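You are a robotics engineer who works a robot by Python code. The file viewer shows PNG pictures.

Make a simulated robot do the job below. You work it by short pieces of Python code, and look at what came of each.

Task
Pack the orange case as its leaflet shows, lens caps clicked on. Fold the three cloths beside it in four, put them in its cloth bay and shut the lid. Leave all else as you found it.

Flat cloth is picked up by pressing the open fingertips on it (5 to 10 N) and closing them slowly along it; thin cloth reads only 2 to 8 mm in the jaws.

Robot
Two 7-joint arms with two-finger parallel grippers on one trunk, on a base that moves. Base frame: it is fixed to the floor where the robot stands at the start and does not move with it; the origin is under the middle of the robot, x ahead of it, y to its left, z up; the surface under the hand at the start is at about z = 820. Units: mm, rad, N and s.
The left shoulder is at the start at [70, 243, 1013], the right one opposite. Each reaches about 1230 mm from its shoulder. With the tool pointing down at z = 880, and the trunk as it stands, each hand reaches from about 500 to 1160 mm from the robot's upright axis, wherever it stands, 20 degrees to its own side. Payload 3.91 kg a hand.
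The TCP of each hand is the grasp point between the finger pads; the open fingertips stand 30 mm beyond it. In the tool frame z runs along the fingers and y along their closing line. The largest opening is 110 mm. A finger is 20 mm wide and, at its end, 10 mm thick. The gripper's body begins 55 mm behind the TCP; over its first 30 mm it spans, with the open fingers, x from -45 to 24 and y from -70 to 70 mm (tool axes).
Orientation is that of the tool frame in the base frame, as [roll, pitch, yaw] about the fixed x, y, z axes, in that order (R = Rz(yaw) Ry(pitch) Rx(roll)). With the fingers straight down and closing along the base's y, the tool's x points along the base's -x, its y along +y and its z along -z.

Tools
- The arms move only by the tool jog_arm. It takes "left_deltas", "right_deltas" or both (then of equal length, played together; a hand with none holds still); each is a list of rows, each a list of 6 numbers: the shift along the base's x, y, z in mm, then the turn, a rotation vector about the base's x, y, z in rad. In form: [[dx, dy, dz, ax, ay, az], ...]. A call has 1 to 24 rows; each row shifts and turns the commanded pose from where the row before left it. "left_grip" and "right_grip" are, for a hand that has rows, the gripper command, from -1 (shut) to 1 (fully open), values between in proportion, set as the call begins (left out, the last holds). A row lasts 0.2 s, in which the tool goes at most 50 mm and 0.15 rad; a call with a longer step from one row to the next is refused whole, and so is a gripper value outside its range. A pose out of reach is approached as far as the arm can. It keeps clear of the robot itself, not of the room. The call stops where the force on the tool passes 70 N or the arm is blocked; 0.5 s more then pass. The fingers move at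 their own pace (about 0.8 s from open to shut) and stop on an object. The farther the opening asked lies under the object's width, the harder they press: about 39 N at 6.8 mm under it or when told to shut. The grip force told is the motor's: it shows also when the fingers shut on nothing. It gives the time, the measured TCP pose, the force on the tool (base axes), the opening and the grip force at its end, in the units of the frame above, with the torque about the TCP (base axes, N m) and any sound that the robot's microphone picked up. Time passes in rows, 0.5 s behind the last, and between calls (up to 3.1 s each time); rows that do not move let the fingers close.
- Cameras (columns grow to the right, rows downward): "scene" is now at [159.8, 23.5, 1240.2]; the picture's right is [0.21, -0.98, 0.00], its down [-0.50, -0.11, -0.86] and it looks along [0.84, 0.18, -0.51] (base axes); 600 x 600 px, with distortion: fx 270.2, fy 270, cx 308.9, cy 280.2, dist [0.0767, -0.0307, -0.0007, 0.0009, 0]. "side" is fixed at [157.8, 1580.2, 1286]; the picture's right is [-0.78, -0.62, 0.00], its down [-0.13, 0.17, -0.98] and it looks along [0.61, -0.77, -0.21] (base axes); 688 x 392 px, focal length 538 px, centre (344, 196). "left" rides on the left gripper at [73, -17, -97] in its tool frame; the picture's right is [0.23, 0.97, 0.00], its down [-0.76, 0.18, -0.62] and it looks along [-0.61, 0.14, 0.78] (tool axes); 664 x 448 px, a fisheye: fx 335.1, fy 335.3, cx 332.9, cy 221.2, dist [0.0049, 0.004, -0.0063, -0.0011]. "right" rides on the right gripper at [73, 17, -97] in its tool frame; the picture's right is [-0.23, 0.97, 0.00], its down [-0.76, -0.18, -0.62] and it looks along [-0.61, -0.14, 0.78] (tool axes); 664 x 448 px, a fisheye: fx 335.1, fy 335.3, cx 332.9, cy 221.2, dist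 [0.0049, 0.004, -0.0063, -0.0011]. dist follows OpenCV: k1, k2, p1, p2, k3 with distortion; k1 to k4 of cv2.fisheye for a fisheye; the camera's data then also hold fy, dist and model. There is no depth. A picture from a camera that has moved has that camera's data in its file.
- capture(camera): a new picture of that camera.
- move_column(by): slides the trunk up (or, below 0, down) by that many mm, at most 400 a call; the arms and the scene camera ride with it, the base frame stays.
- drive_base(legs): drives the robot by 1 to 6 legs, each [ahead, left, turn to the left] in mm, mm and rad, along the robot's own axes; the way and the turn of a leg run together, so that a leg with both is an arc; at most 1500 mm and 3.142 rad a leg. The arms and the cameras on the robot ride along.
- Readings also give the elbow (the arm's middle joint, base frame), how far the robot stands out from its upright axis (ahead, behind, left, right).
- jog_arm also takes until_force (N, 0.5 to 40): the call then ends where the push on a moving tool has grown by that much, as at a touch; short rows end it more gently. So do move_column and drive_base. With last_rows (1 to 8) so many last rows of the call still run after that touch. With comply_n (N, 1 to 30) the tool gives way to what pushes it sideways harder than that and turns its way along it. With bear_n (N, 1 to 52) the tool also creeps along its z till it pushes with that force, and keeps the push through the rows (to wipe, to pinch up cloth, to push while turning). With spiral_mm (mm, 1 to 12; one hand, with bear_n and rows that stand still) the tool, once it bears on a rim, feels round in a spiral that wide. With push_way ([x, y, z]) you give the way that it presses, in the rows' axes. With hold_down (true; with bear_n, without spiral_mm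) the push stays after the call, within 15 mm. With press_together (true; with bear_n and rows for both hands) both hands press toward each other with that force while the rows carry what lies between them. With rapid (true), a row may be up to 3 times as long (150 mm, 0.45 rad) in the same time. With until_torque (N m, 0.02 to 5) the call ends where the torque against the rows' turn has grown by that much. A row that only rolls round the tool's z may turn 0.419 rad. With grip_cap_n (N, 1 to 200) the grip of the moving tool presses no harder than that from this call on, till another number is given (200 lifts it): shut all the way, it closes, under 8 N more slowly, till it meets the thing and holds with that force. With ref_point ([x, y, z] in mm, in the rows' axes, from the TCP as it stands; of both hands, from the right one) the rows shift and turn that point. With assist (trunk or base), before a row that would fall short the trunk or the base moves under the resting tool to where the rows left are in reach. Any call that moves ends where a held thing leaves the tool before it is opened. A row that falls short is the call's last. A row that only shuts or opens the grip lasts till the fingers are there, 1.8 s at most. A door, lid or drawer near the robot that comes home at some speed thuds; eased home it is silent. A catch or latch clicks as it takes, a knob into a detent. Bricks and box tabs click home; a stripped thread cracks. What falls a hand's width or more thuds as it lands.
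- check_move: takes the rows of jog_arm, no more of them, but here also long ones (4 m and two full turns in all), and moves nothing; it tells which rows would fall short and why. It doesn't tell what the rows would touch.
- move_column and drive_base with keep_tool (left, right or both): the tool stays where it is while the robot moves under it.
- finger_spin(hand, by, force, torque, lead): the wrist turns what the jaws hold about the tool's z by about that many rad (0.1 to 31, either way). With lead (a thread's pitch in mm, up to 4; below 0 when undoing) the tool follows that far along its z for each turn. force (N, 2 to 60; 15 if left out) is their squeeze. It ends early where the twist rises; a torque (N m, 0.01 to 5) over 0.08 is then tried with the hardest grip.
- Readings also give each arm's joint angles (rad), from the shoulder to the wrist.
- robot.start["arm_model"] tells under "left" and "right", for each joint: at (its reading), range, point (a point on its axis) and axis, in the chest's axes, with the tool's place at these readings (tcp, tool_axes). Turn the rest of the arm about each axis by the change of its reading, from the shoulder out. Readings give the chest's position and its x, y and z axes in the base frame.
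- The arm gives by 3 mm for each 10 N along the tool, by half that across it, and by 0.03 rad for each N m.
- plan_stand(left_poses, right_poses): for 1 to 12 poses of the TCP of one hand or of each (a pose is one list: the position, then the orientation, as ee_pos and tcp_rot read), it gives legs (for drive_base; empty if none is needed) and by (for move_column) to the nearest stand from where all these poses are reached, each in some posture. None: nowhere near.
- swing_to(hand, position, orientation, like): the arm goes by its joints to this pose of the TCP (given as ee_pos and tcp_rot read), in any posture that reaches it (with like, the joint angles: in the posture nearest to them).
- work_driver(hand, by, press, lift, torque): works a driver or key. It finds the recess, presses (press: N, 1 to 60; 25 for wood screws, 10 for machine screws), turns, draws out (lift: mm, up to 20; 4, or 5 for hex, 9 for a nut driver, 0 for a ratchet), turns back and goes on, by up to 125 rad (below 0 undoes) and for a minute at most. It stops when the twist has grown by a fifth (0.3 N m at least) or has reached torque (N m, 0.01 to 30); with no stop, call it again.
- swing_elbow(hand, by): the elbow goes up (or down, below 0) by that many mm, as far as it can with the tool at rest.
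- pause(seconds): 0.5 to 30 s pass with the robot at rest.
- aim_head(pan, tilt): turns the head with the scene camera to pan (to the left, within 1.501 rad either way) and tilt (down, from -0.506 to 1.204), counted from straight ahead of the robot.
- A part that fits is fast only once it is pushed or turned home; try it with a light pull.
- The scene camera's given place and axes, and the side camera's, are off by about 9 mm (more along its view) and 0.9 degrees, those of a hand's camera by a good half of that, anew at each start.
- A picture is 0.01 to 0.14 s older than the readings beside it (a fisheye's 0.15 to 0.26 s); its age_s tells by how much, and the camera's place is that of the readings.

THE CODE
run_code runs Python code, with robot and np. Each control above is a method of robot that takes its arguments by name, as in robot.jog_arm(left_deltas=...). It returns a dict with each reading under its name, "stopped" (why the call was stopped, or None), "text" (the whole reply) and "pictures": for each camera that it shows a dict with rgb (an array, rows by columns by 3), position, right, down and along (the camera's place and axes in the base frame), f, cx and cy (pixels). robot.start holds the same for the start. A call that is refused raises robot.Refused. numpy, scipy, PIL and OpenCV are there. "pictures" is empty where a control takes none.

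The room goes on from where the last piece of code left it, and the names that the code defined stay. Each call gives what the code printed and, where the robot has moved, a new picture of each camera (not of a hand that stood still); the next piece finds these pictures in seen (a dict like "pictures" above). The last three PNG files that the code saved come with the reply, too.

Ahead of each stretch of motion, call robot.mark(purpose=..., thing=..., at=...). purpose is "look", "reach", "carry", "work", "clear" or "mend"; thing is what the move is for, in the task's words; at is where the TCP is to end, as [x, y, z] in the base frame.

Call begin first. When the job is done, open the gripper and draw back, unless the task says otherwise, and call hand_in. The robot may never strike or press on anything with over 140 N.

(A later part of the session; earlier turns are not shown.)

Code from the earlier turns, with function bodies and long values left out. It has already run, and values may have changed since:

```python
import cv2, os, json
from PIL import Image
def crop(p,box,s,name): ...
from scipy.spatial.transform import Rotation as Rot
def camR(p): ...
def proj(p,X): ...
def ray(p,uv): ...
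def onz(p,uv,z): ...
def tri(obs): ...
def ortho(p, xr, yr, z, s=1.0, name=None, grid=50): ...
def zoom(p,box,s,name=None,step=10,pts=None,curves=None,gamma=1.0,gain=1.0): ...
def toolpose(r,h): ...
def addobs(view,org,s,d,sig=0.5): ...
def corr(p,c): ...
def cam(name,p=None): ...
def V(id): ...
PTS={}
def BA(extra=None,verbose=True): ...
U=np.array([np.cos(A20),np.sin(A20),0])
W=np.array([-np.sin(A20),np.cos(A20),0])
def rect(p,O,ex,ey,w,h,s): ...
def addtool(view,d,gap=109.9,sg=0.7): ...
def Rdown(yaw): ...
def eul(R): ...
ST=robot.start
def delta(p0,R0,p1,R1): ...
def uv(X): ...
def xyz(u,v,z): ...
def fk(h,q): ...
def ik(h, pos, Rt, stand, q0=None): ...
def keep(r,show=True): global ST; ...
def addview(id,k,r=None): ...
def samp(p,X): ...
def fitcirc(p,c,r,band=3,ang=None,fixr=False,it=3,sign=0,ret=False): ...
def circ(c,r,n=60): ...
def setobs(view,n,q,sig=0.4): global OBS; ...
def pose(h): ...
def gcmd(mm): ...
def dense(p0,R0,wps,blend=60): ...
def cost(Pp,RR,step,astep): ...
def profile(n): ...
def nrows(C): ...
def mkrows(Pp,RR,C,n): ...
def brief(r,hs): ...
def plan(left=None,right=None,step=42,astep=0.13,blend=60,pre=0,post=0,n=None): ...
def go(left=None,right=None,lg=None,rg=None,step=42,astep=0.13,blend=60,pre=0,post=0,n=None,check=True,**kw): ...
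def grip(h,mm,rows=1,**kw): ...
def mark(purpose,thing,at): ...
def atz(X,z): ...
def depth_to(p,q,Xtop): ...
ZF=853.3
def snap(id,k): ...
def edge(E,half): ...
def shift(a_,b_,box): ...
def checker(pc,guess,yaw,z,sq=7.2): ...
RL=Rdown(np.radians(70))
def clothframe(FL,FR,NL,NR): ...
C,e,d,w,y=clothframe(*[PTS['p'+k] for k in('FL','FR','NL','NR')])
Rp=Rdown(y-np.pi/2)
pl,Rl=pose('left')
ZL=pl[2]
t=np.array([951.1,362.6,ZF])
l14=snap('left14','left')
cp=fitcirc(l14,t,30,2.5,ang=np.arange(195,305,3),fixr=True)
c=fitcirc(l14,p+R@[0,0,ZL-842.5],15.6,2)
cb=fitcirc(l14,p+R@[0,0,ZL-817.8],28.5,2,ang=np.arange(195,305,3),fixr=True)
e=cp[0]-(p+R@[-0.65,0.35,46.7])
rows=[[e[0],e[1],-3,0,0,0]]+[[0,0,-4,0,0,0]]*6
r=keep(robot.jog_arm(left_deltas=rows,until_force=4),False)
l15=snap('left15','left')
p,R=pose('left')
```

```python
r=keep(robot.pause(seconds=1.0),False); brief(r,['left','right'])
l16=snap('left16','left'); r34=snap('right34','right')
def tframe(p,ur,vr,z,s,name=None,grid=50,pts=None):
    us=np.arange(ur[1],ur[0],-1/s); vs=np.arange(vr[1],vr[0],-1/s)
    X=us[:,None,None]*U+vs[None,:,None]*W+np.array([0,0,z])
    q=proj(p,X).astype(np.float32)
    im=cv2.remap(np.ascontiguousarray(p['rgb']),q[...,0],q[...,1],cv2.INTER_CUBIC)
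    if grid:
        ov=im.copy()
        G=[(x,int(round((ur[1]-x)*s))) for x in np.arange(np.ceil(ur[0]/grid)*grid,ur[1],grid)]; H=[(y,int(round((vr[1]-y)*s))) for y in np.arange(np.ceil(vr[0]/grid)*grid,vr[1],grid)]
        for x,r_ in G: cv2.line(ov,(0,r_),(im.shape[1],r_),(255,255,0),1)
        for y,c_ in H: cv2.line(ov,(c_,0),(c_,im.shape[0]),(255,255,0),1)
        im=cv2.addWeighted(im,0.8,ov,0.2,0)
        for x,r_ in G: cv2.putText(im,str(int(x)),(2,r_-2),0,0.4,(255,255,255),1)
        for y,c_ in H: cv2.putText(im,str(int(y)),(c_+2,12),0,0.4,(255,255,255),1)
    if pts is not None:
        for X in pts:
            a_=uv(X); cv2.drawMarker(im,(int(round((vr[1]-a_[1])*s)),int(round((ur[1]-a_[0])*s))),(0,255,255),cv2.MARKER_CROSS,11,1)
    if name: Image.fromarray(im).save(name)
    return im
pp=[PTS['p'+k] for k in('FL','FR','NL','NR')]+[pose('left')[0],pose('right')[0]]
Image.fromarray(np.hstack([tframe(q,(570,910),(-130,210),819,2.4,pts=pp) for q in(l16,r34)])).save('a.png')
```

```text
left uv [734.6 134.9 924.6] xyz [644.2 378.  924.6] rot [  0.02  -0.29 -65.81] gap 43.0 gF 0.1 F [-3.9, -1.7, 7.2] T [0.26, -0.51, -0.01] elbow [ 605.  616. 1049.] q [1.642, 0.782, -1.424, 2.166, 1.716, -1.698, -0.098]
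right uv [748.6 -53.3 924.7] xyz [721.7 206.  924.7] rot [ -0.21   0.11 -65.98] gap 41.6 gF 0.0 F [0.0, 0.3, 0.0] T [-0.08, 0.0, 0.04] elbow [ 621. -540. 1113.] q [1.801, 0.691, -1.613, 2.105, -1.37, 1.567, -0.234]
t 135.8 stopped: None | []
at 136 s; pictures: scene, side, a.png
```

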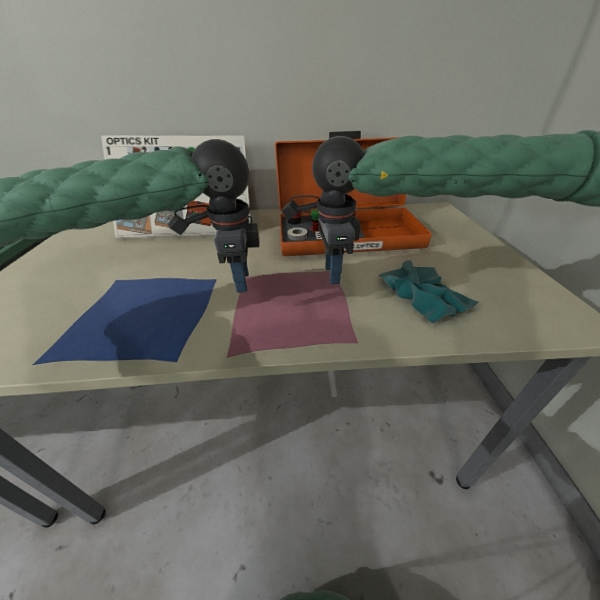

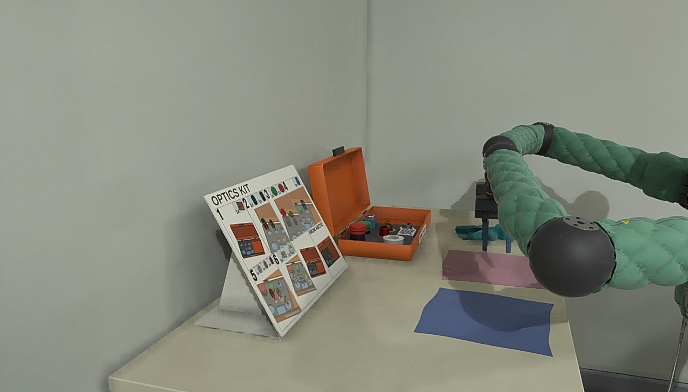

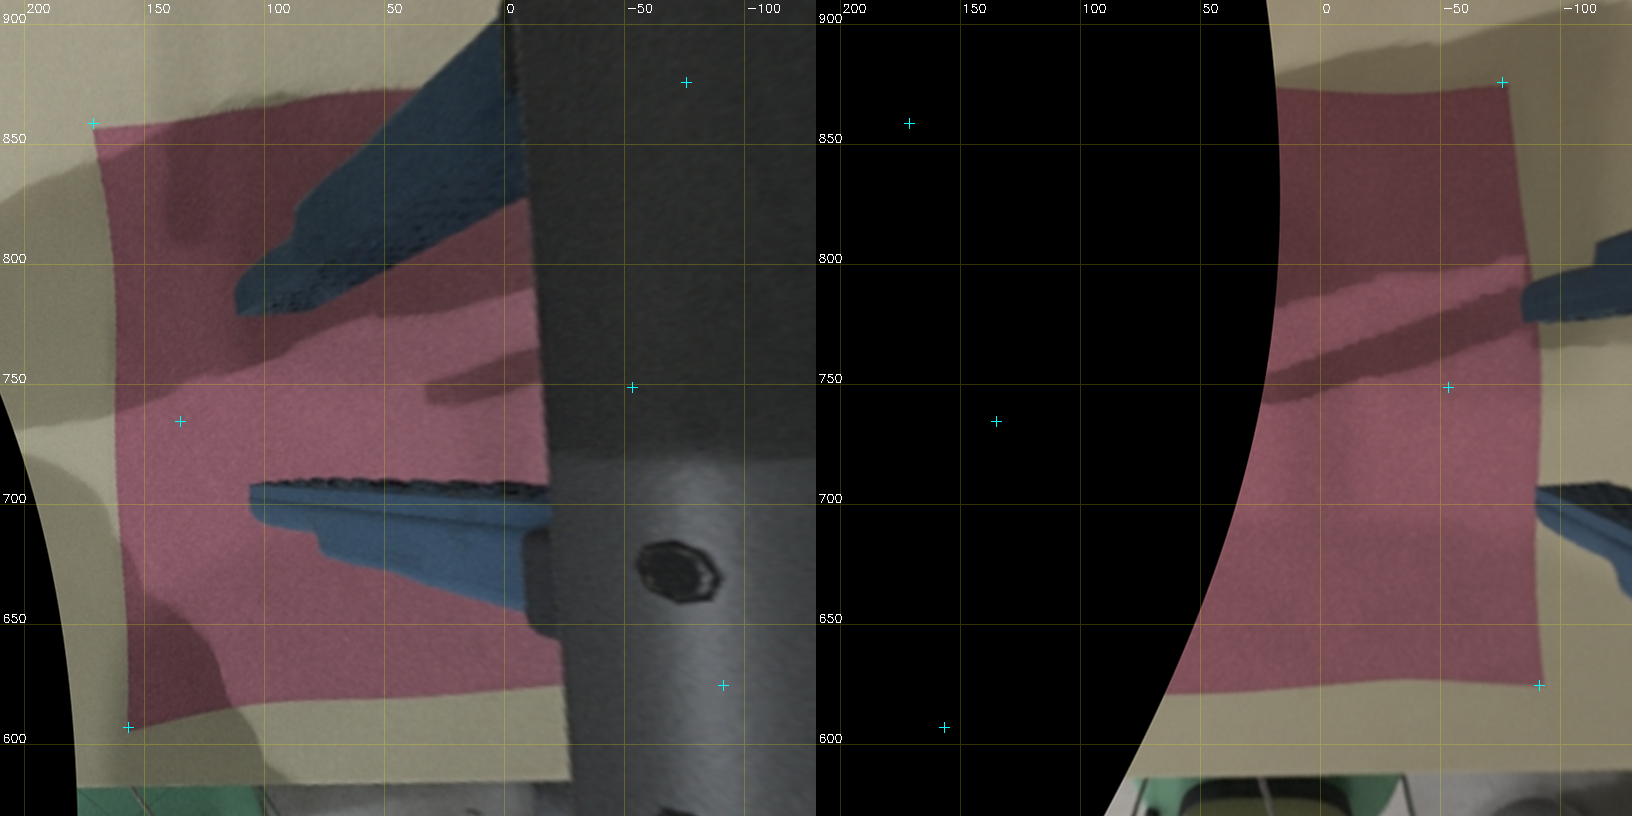

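```python
PL=xyz(734.5,134,0); PR=xyz(749.3,-60,0)
go(left=[(atz(PL,860),Rp)],right=[(atz(PR,860),Rp)],step=28,post=1)
F0={h:np.array(ST[h+'_ft_force']) for h in('left','right')}
def dF(): return {h:(np.array(ST[h+'_ft_force'])-F0[h]).round(1) for h in F0}
rows=[[0,0,-2,0,0,0]]*7+[[0,0,-1.5,0,0,0],[0]*6]
r=keep(robot.jog_arm(left_deltas=rows,right_deltas=rows,until_force=3,last_rows=2),False); brief(r,['left','right']); print(dF())
```

```text
left uv [734.9 134.2 860.1] xyz [644.7 377.5 860.1] rot [ -0.09   0.11 -66.21] gap 43.0 gF 0.1 F [-3.4, -1.6, 7.6] T [0.23, -0.47, -0.01] elbow [ 605.  618. 1014.] q [1.562, 0.785, -1.47, 2.182, 1.613, -1.653, -0.103]
right uv [749.9 -61.6 859.6] xyz [725.7 198.6 859.6] rot [ -0.21   0.11 -65.98] gap 41.6 gF 0.1 F [-0.1, 0.2, 0.2] T [-0.05, -0.03, 0.04] elbow [ 621. -547. 1081.] q [1.735, 0.709, -1.67, 2.126, -1.466, 1.51, -0.236]
t 137.9 stopped: None | ["left joints allow a turn about the tool's z of: [2.793, -3.142]", "right joints allow a turn about the tool's z of: [3.316, -2.618]"]
left uv [734.6 134.1 851.3] xyz [644.4 377.3 851.3] rot [ -0.09   0.11 -66.21] gap 41.3 gF 0.0 F [0.1, -0.2, 3.4] T [0.03, -0.04, 0.01] elbow [ 605.  618. 1012.] q [1.559, 0.787, -1.485, 2.183, 1.6, -1.639, -0.103]
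right uv [749.6 -61.5 851.4] xyz [725.4 198.6 851.4] rot [ -0.09   0.11 -65.98] gap 41.6 gF 0.0 F [0.7, -0.1, 4.1] T [-0.03, -0.04, -0.01] elbow [ 622. -548. 1076.] q [1.723, 0.709, -1.676, 2.128, -1.482, 1.503, -0.234]
t 140.2 stopped: None | ["left joints allow a turn about the tool's z of: [2.793, -3.142]", "right joints allow a turn about the tool's z of: [3.142, -2.618]", 'a touch in row 6; it went on from row 8']
{'left': array([ 3.5,  1.4, -4.2]), 'right': array([ 0.8, -0.3,  3.9])}
at 140 s; pictures: scene, right, left, side
```

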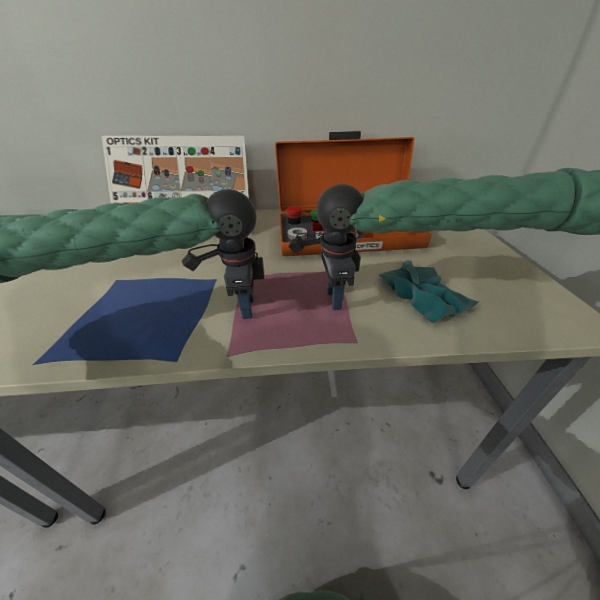

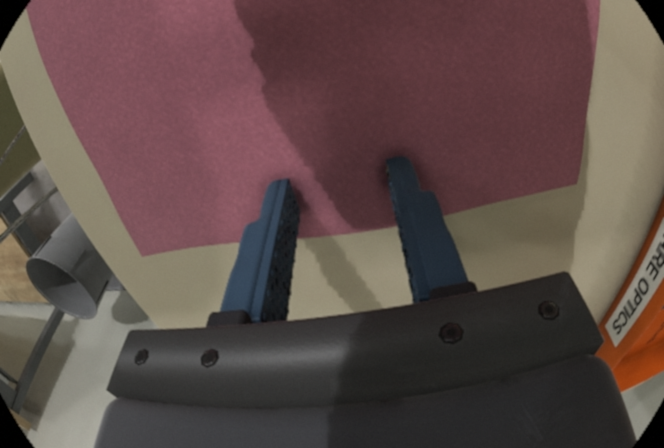

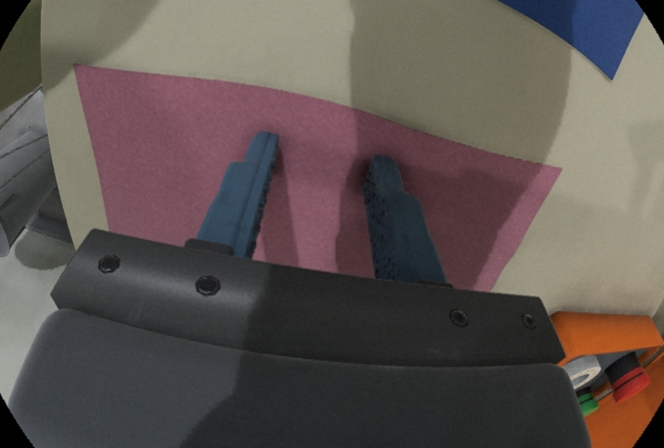

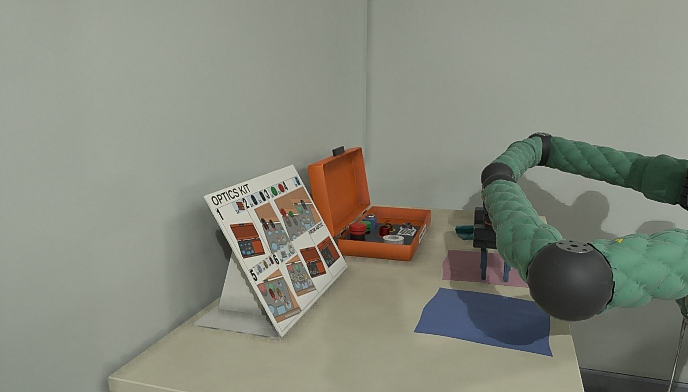

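```python
Z=[0]*6
def both(rows,**kw):
    r=keep(robot.jog_arm(left_deltas=rows,right_deltas=rows,**kw),False); brief(r,['left','right']); return r
mark('work','pink cloth',atz((PL+PR)/2,851))
both([[0,0,-1.2,0,0,0],Z])
both([Z]*8,left_grip=-1,right_grip=-1,grip_cap_n=7.5)
```

```text
left uv [734.5 133.7 851.3] xyz [644.5 376.9 851.3] rot [  0.02   0.11 -66.21] gap 41.3 gF 0.1 F [0.0, 1.1, 5.8] T [0.11, 0.03, 0.01] elbow [ 605.  617. 1012.] q [1.559, 0.785, -1.487, 2.183, 1.599, -1.639, -0.103]
right uv [749.6 -61.4 851.3] xyz [725.4 198.7 851.3] rot [ -0.02   0.   -65.98] gap 41.6 gF 0.1 F [0.6, -0.7, 6.2] T [-0.07, -0.09, 0.0] elbow [ 622. -547. 1076.] q [1.723, 0.707, -1.676, 2.128, -1.484, 1.503, -0.234]
t 140.7 stopped: None | ["left joints allow a turn about the tool's z of: [2.793, -3.142]", "right joints allow a turn about the tool's z of: [3.142, -2.618]"]
left uv [735.  133.8 851.3] xyz [644.9 377.1 851.3] rot [  0.09   0.11 -66.21] gap 2.1 gF 8.1 F [0.6, -0.5, 5.5] T [0.02, -0.01, -0.01] elbow [ 605.  617. 1012.] q [1.559, 0.785, -1.485, 2.183, 1.597, -1.639, -0.103]
right uv [749.  -61.4 851.3] xyz [724.8 198.5 851.3] rot [ -0.02  -0.11 -65.98] gap 2.1 gF 8.8 F [0.2, 0.1, 6.1] T [-0.09, 0.0, 0.0] elbow [ 622. -547. 1076.] q [1.723, 0.707, -1.676, 2.128, -1.484, 1.506, -0.232]
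t 145.1 stopped: None | ["left joints allow a turn about the tool's z of: [2.793, -3.142]", "right joints allow a turn about the tool's z of: [3.142, -2.618]"]
at 145 s; pictures: scene, right, left, side
```

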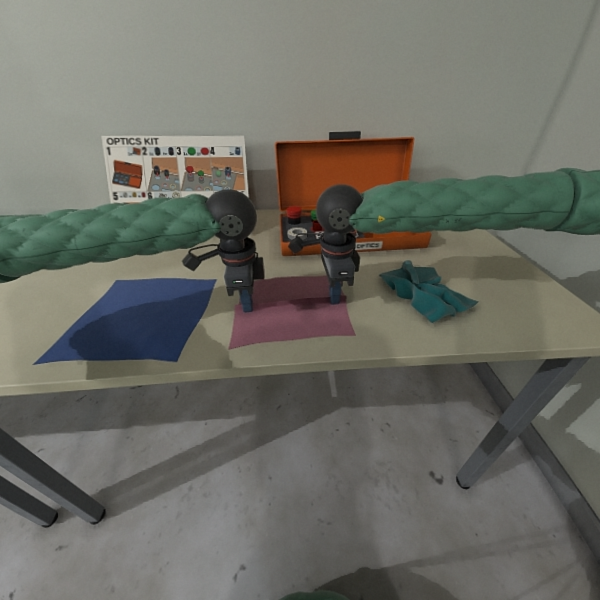

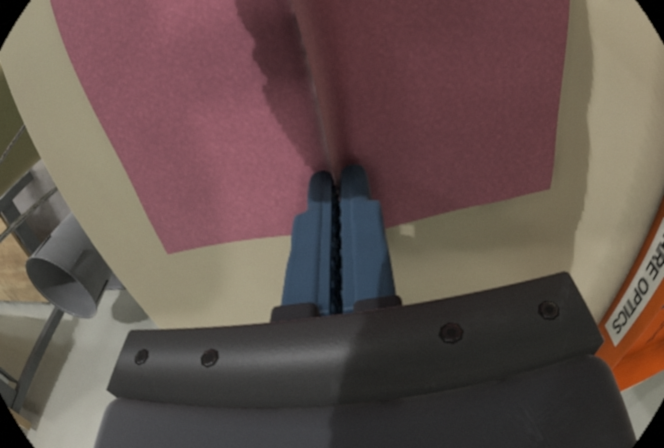

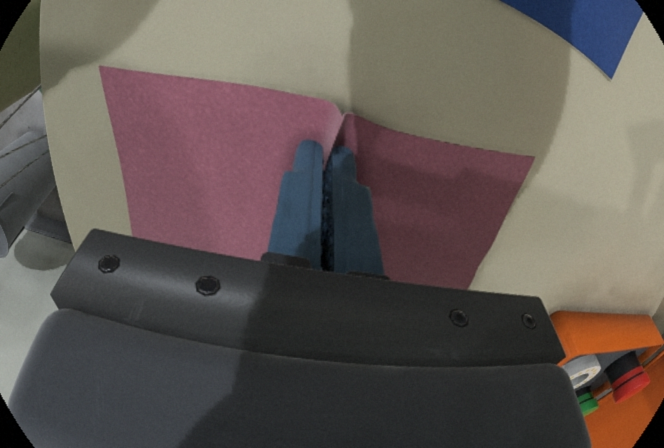

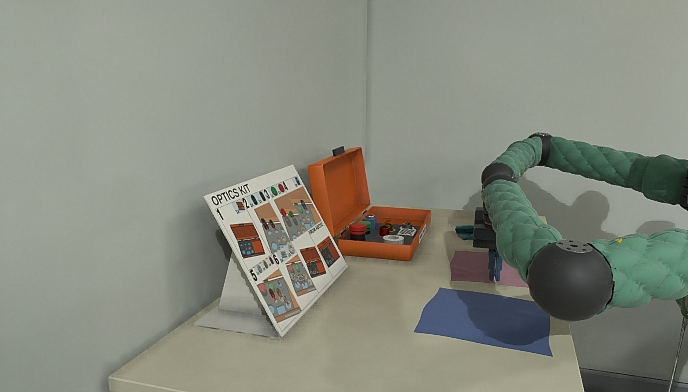

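```python
ZTAB=820.4
E=e_=np.array([np.cos(y),np.sin(y),0]); D=d.copy()
def tipwp(X,h,R): return (atz(X,ZTAB+h)-R@np.array([0,0,30.]),R)
PL=pose('left')[0];PR=pose('right')[0]
go(left=[tipwp(PL,120,Rp),tipwp(PL+100*E,125,Rp)],right=[tipwp(PR,120,Rp),tipwp(PR+100*E,125,Rp)],step=22,blend=45,post=2)
zoom(snap('s','side'),(400,150,600,310),6,'a.png');zoom(snap('s','scene'),(190,180,400,360),6,'b.png');
```

```text
left uv [834.4 140.5 972.6] xyz [736.  417.4 972.6] rot [ -0.03   0.11 -66.21] gap 2.1 gF 8.4 F [0.0, -0.3, -0.2] T [-0.01, -0.01, 0.0] elbow [ 626.  588. 1068.] q [1.681, 0.716, -1.403, 1.92, 1.723, -1.766, -0.274]
right uv [849.7 -54.6 973. ] xyz [817.1 239.3 973. ] rot [ -0.02  -0.11 -65.92] gap 2.1 gF 8.4 F [-0.5, 0.3, 0.0] T [0.01, -0.04, 0.0] elbow [ 636. -512. 1130.] q [1.827, 0.628, -1.592, 1.855, -1.344, 1.634, -0.414]
t 148.0 stopped: None | ["left joints allow a turn about the tool's z of: [2.618, -3.316]", "right joints allow a turn about the tool's z of: [3.491, -2.618]"]
at 149 s; pictures: scene, right, left, side, a.png, b.png
```

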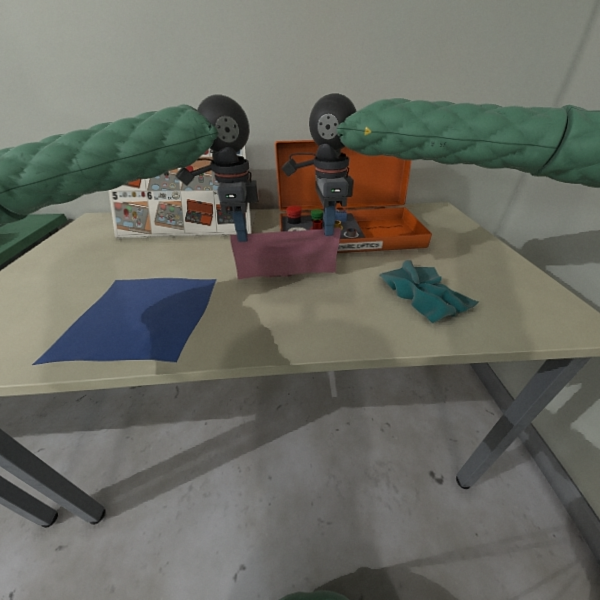

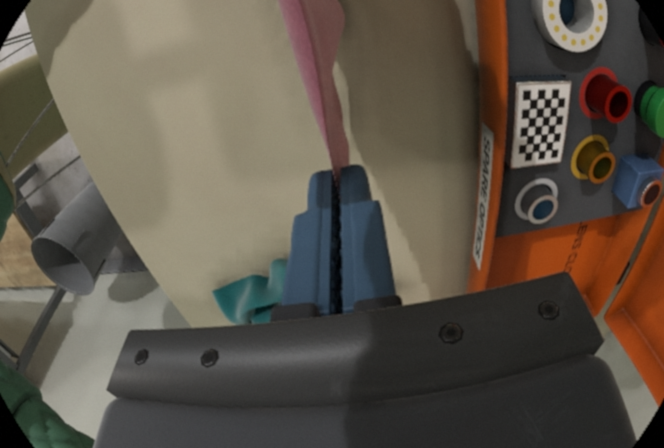

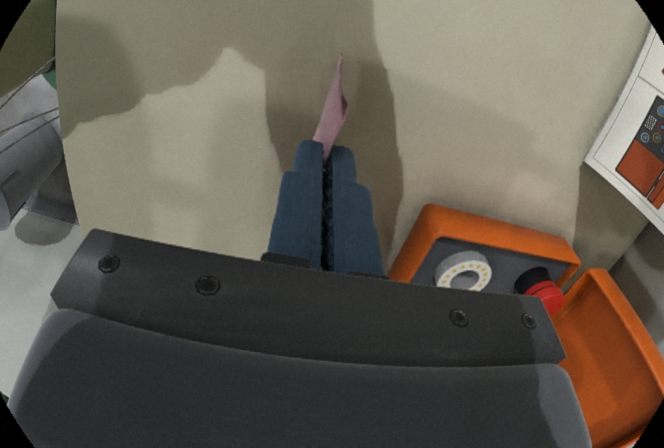

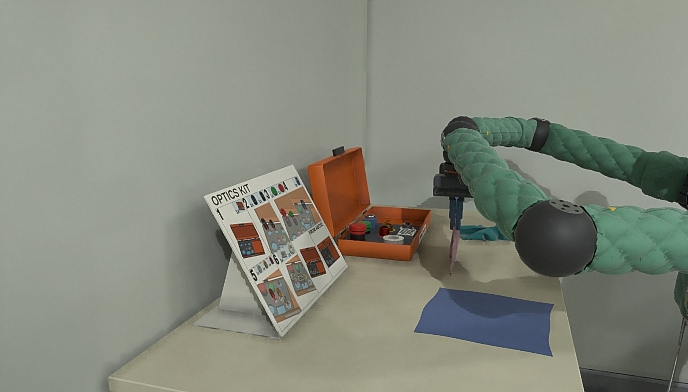

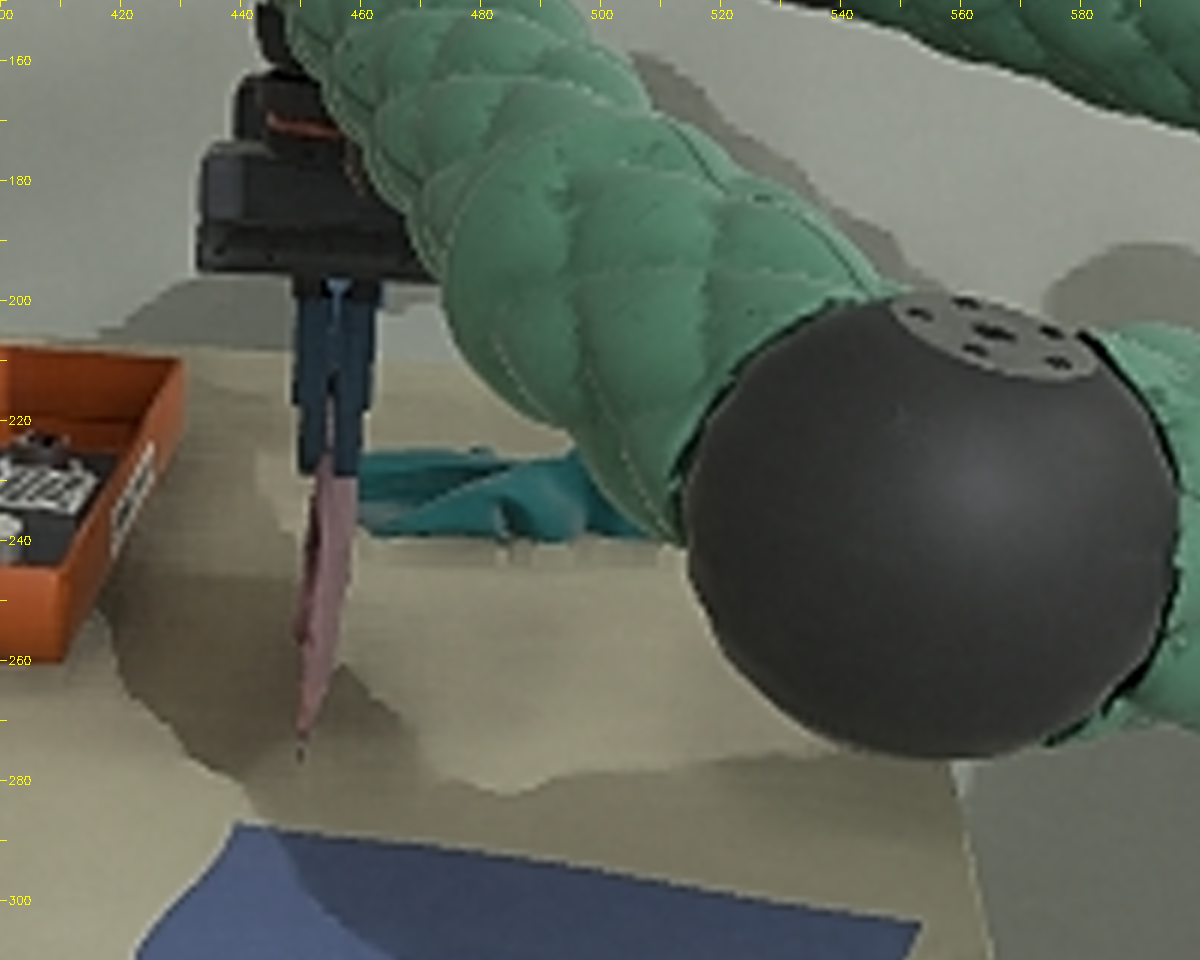

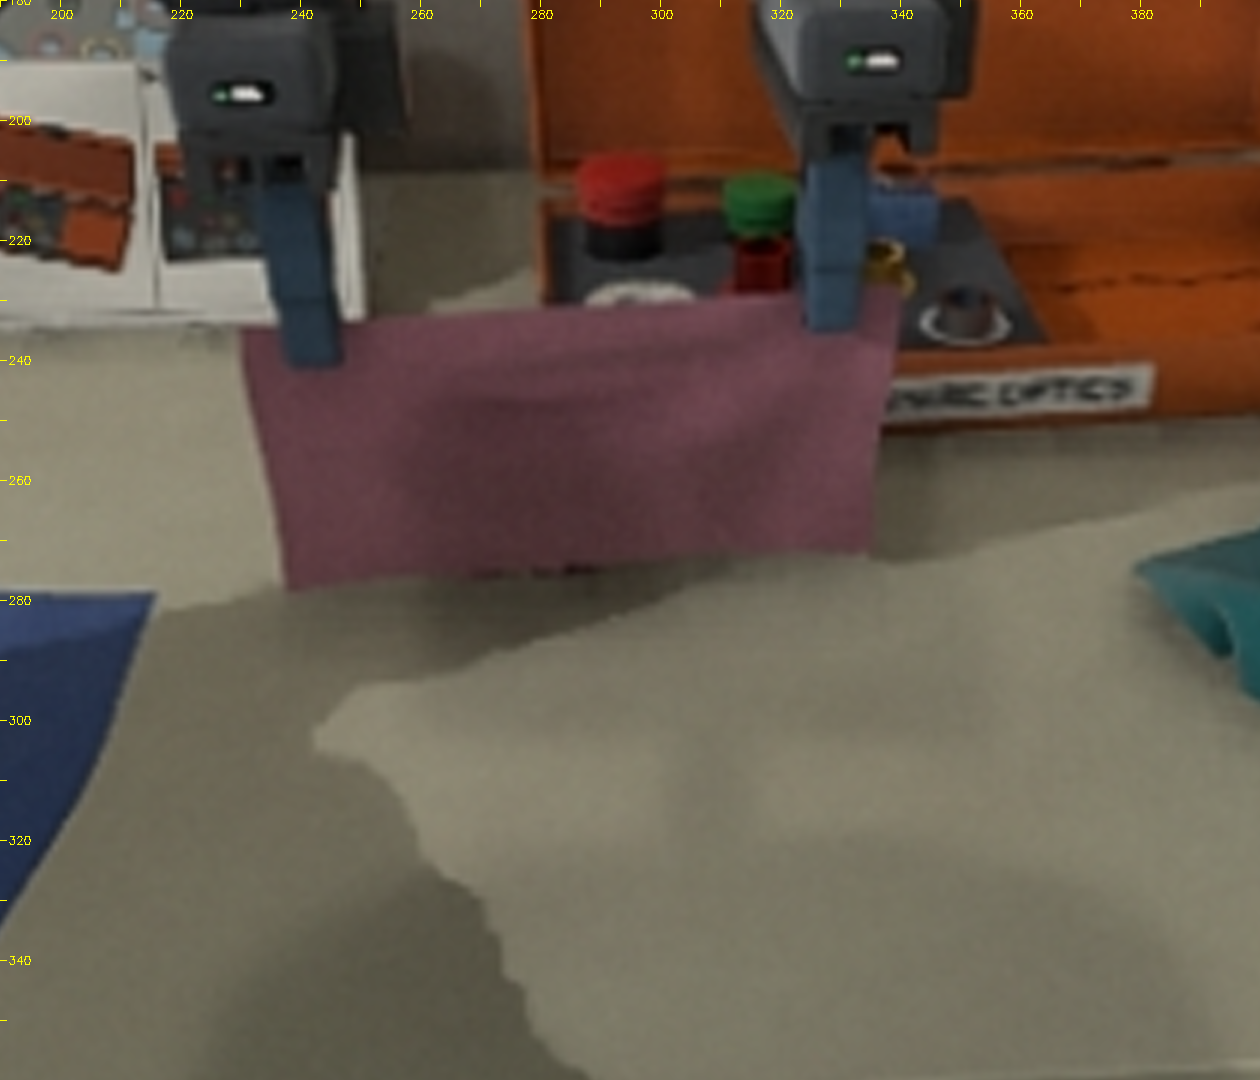

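```python
def tilt(R,axis,deg): return Rot.from_rotvec(np.radians(deg)*np.asarray(axis)).as_matrix()@R
PL=pose('left')[0];PR=pose('right')[0]
def laypath(X,dirv,R,axis,sgn,L=125,h1=13,h0=0,ang=30):
    return [tipwp(X+18*dirv,h0+101,tilt(R,axis,sgn*4)),tipwp(X+(L*0.58)*dirv,h0+52,tilt(R,axis,sgn*ang*0.6)),tipwp(X+L*dirv,h0+h1,tilt(R,axis,sgn*ang))]
go(left=laypath(PL,-E,Rp,D,-1),right=laypath(PR,-E,Rp,D,-1),step=18,blend=30,post=1)
zoom(snap('s','scene'),(190,220,400,380),6,'b.png');
```

```text
left uv [694.6 131.1 859.7] xyz [607.9 360.8 859.7] rot [ 29.89  -0.4  -65.81] gap 2.1 gF 8.6 F [-0.9, 0.1, -0.7] T [0.0, -0.15, -0.04] elbow [ 598.  625. 1020.] q [1.585, 0.805, -1.545, 2.459, 1.079, -1.66, 0.134]
right uv [709.3 -64.2 859.5] xyz [688.5 182.3 859.5] rot [ 30.     0.11 -65.92] gap 2.1 gF 8.7 F [0.0, 0.0, 0.4] T [0.01, 0.04, 0.01] elbow [ 604. -569. 1086.] q [1.761, 0.757, -1.73, 2.417, -2.035, 1.463, 0.061]
t 152.0 stopped: None | ["left joints allow a turn about the tool's z of: [3.316, -3.142]", "right joints allow a turn about the tool's z of: [3.316, -3.491]"]
at 152 s; pictures: scene, right, left, side, b.png
```

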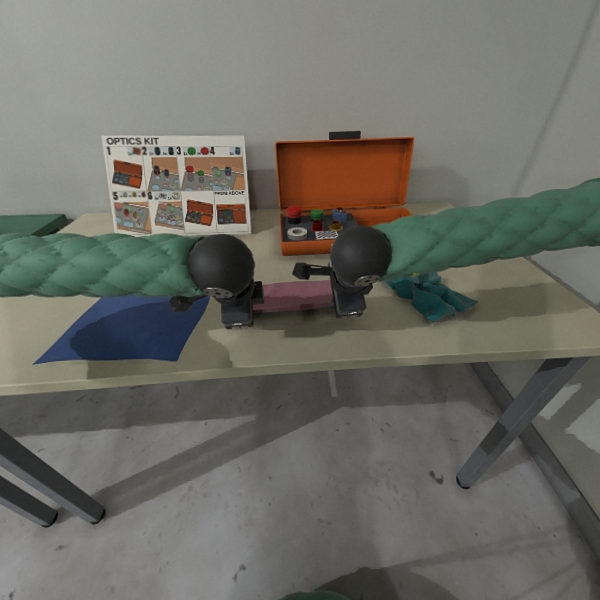

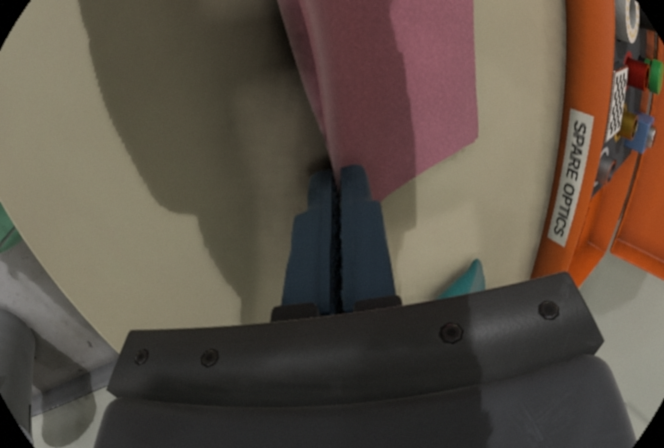

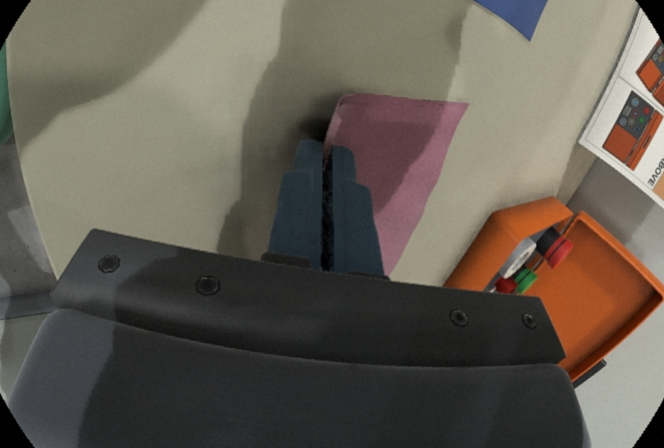

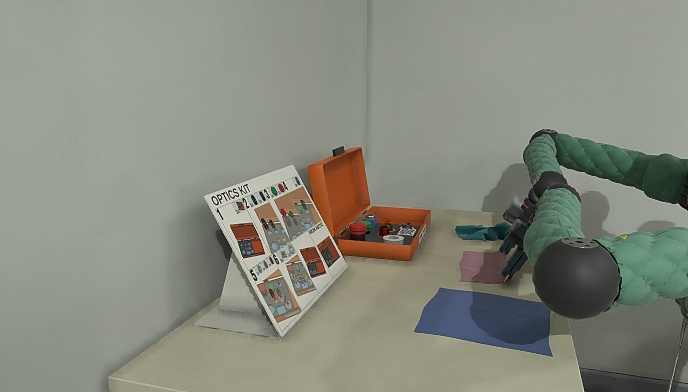

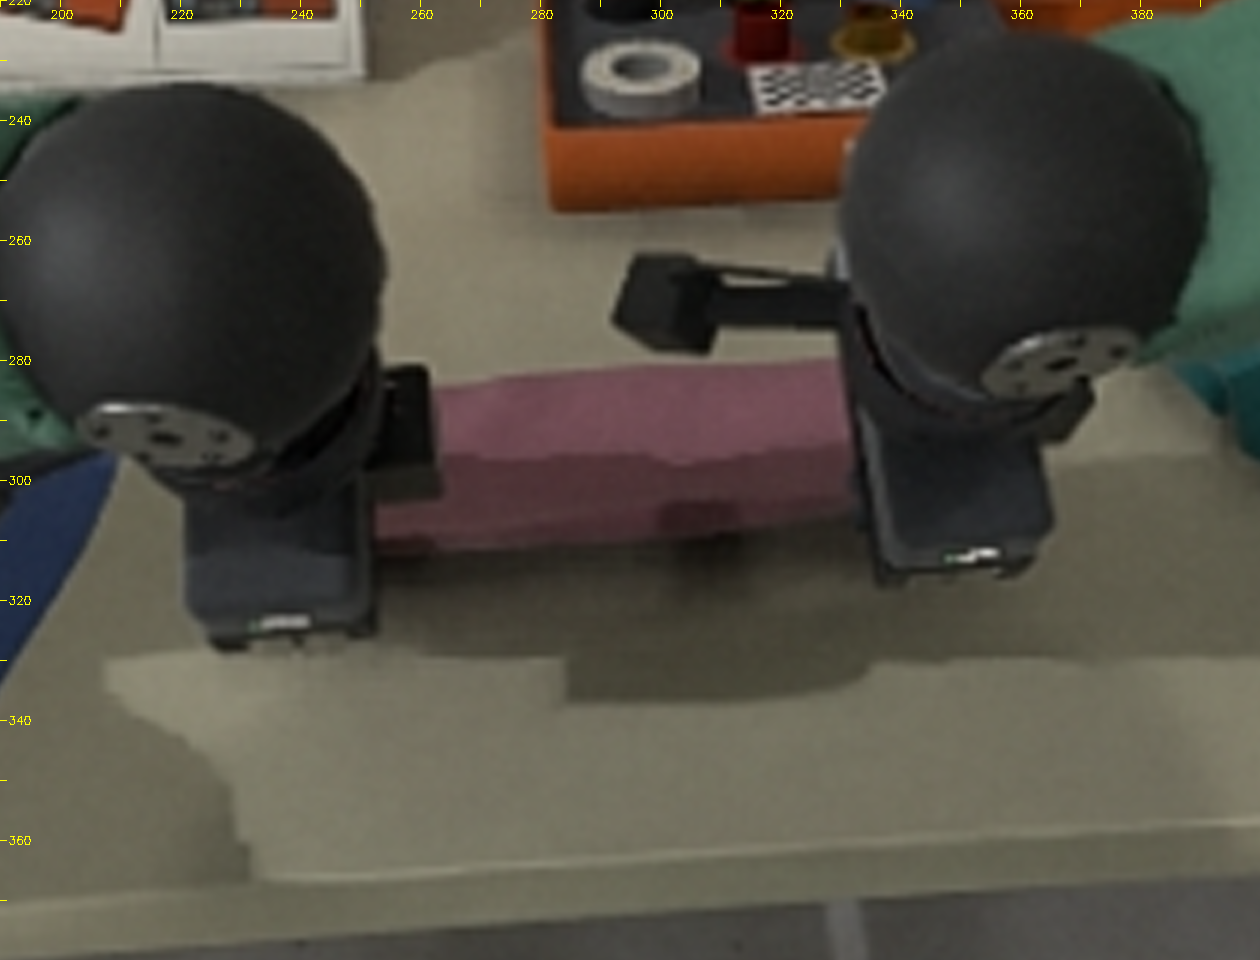

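```python
def tip(h): p,R=pose(h); return p+R@[0,0,30]
TL_,TR_=tip('left'),tip('right')
mark('clear','pink cloth',atz((TL_+TR_)/2,925))
def offpath(X,dirv,R,axis,sgn,h0=0): return [tipwp(X+24*dirv,h0+26,tilt(R,axis,sgn*22)),tipwp(X+20*dirv,h0+80,R)]
go(left=offpath(TL_,-E,Rp,D,-1),right=offpath(TR_,-E,Rp,D,-1),lg=20,rg=20,pre=2,step=18,blend=15,post=1)
sc=snap('s','scene')
tframe(sc,(600,900),(-150,230),822,3,'b.png');
Image.fromarray(np.hstack([tframe(snap('s',h),(600,900),(-130,210),822,2.4) for h in('left','right')])).save('a.png')
```

```text
left uv [690.3 130.6 930.8] xyz [604.  358.8 930.8] rot [ -0.09   0.11 -65.98] gap 19.9 gF 0.2 F [0.0, 0.0, -0.1] T [0.0, 0.01, -0.01] elbow [ 603.  618. 1049.] q [1.642, 0.787, -1.396, 2.253, 1.745, -1.714, -0.014]
right uv [704.2 -64.6 930.2] xyz [683.8 180.1 930.2] rot [ -0.03   0.11 -65.92] gap 19.9 gF 0.0 F [-0.3, -0.1, 0.2] T [0.01, -0.04, -0.01] elbow [ 606. -558. 1120.] q [1.824, 0.733, -1.607, 2.206, -1.349, 1.564, -0.178]
t 154.5 stopped: None | ["left joints allow a turn about the tool's z of: [2.967, -2.967]", "right joints allow a turn about the tool's z of: [3.665, -2.793]"]
at 155 s; pictures: scene, right, left, side, b.png, a.png
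```

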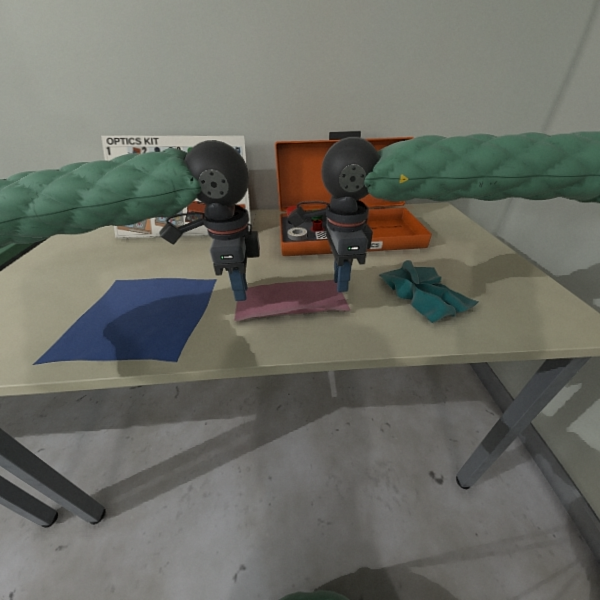

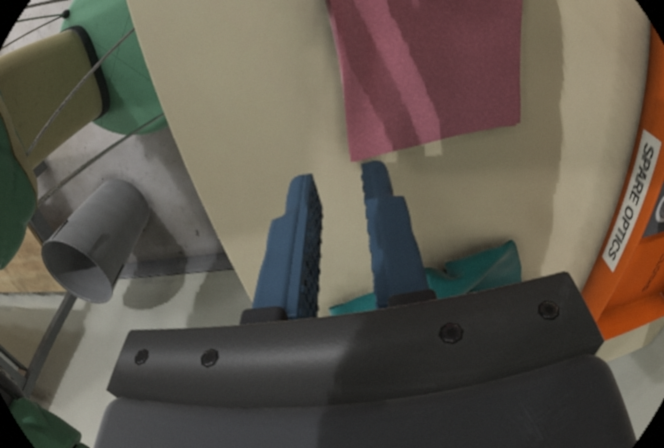

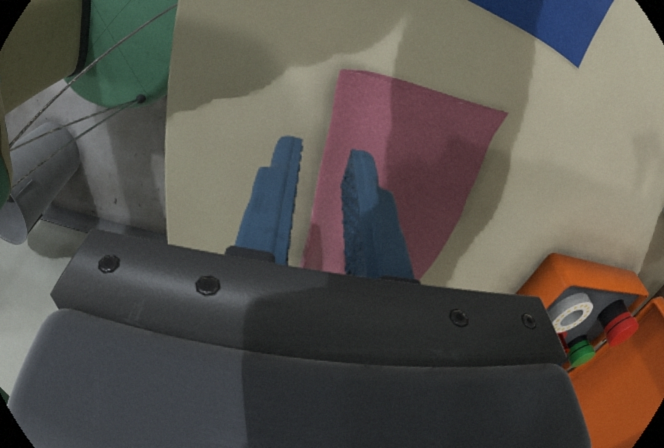

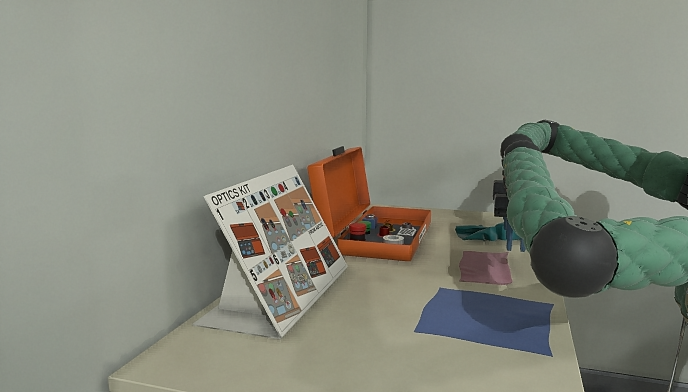

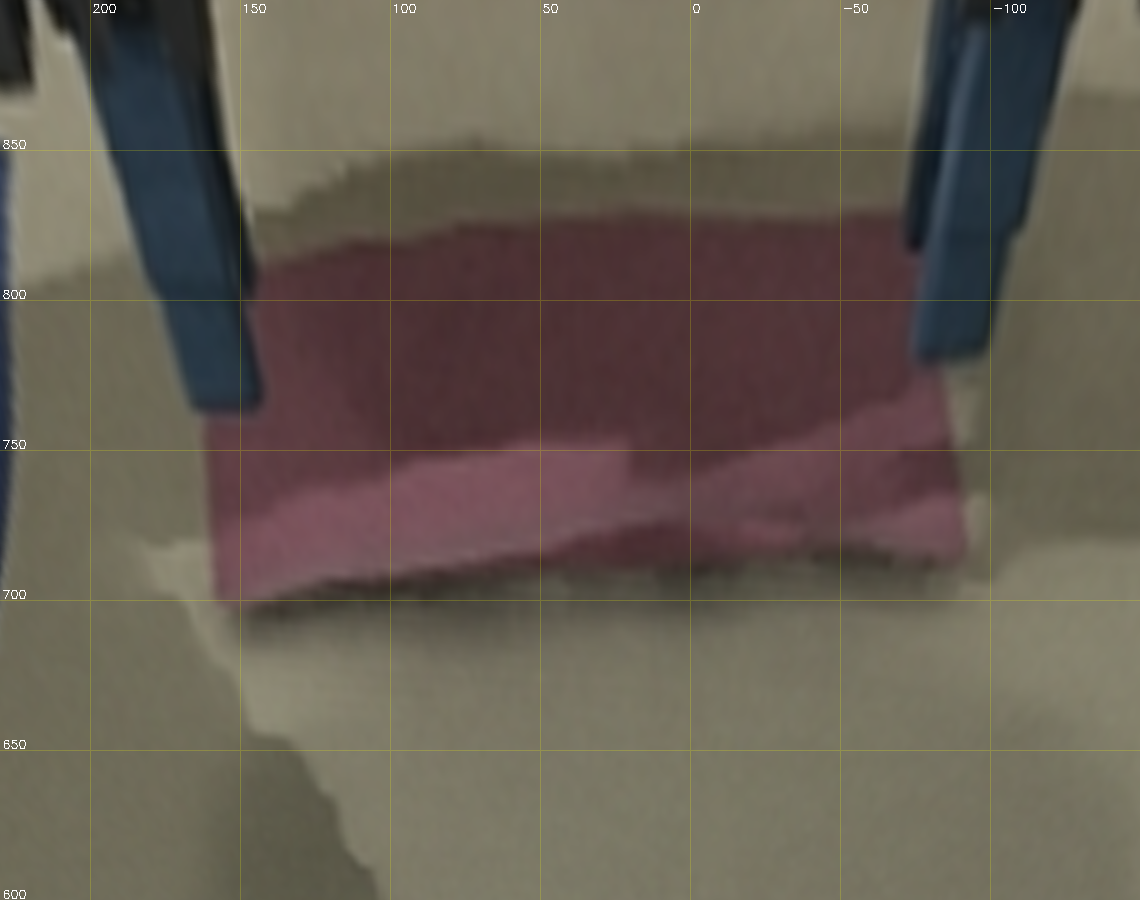

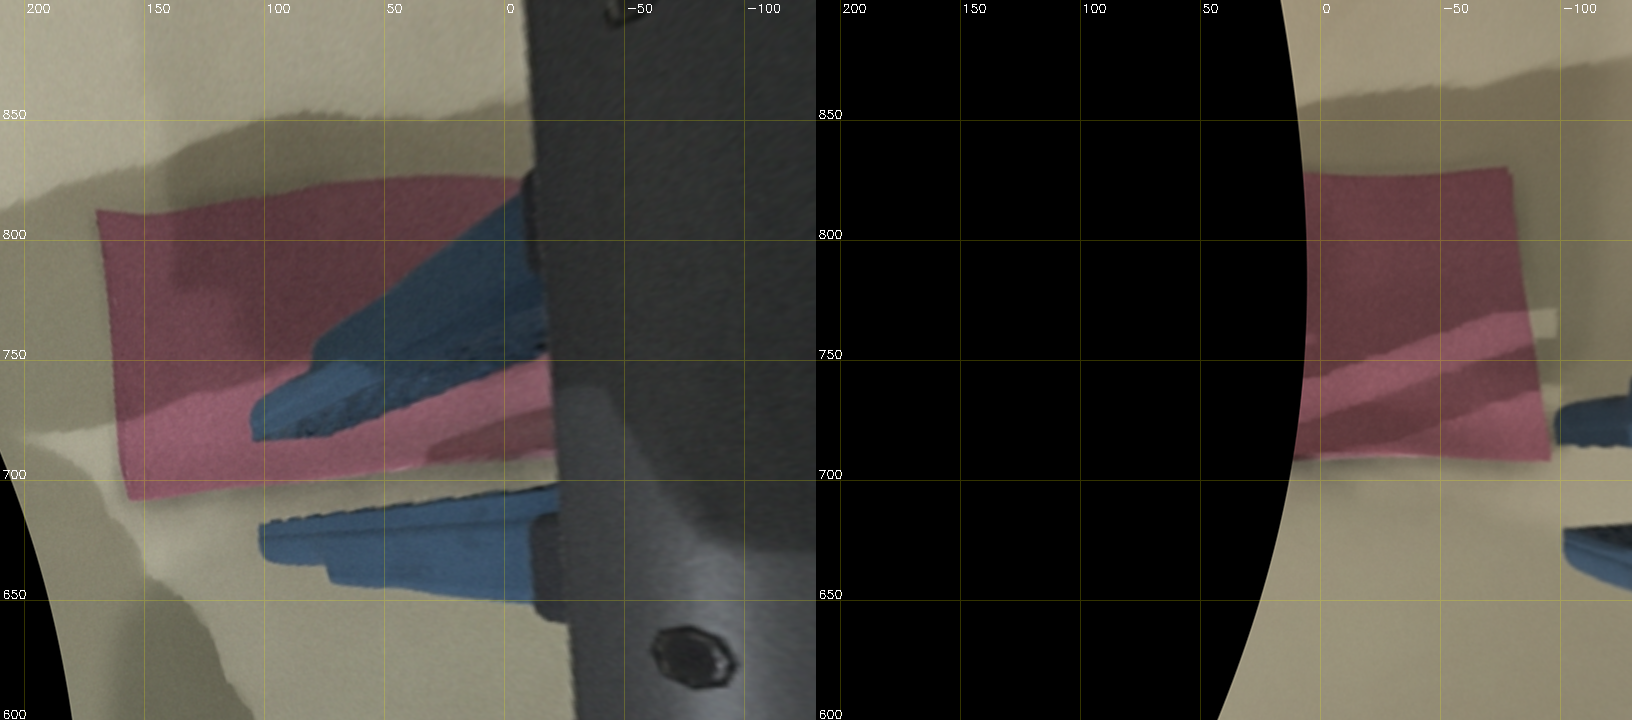

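```python
Cb,Eb,Db,wb,yb=clothframe(*[PTS['b'+k] for k in('FL','FR','NL','NR')]); Rb=Rdown(yb-np.pi/2)
S=xyz(766,38.7,0); R2=Rdown(y)
mark('reach','pink cloth',atz(S,853))
go(left=[(atz(Cb+95*Db,925),Rb)],right=[(atz(S,905),R2),atz(S,868)],lg=42,rg=44,astep=0.145,blend=25)
rows=[[0,0,-2.5,0,0,0]]*8+[[0,0,-2.7,0,0,0],Z]
r=keep(robot.jog_arm(right_deltas=rows,until_force=3,last_rows=2),False); brief(r,['right'])
```

```text
left uv [741.3 456.7 923.6] xyz [540.4 682.7 923.6] rot [ -0.09   0.   -73.09] gap 42.0 gF 0.0 F [-0.2, -0.2, 0.3] T [0.02, -0.02, 0.0] elbow [ 363.  778. 1026.] q [1.607, 1.326, -1.388, 2.108, 1.684, -1.751, -0.829]
right uv [765.7  39.5 867.6] xyz [706.  299.  867.6] rot [ 0.02  0.   23.98] gap 44.1 gF 0.1 F [0.0, -0.1, -0.1] T [0.06, 0.01, -0.04] elbow [ 679. -458. 1062.] q [1.672, 0.515, -1.583, 2.009, -1.484, 1.564, -1.723]
t 157.8 stopped: None | ["left joints allow a turn about the tool's z of: [2.094, -3.84]", "right joints allow a turn about the tool's z of: [4.712, -1.222]"]
right uv [765.7  39.4 851.7] xyz [706.1 298.9 851.7] rot [ 0.02 -0.11 23.93] gap 44.1 gF 0.0 F [0.6, -0.9, 5.5] T [0.03, 0.0, 0.01] elbow [ 680. -458. 1053.] q [1.653, 0.515, -1.595, 2.011, -1.508, 1.552, -1.721]
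t 160.4 stopped: None | ["right joints allow a turn about the tool's z of: [4.712, -1.222]", 'a touch in row 8; it went on from row 9']
at 160 s; pictures: scene, right, left, side
```

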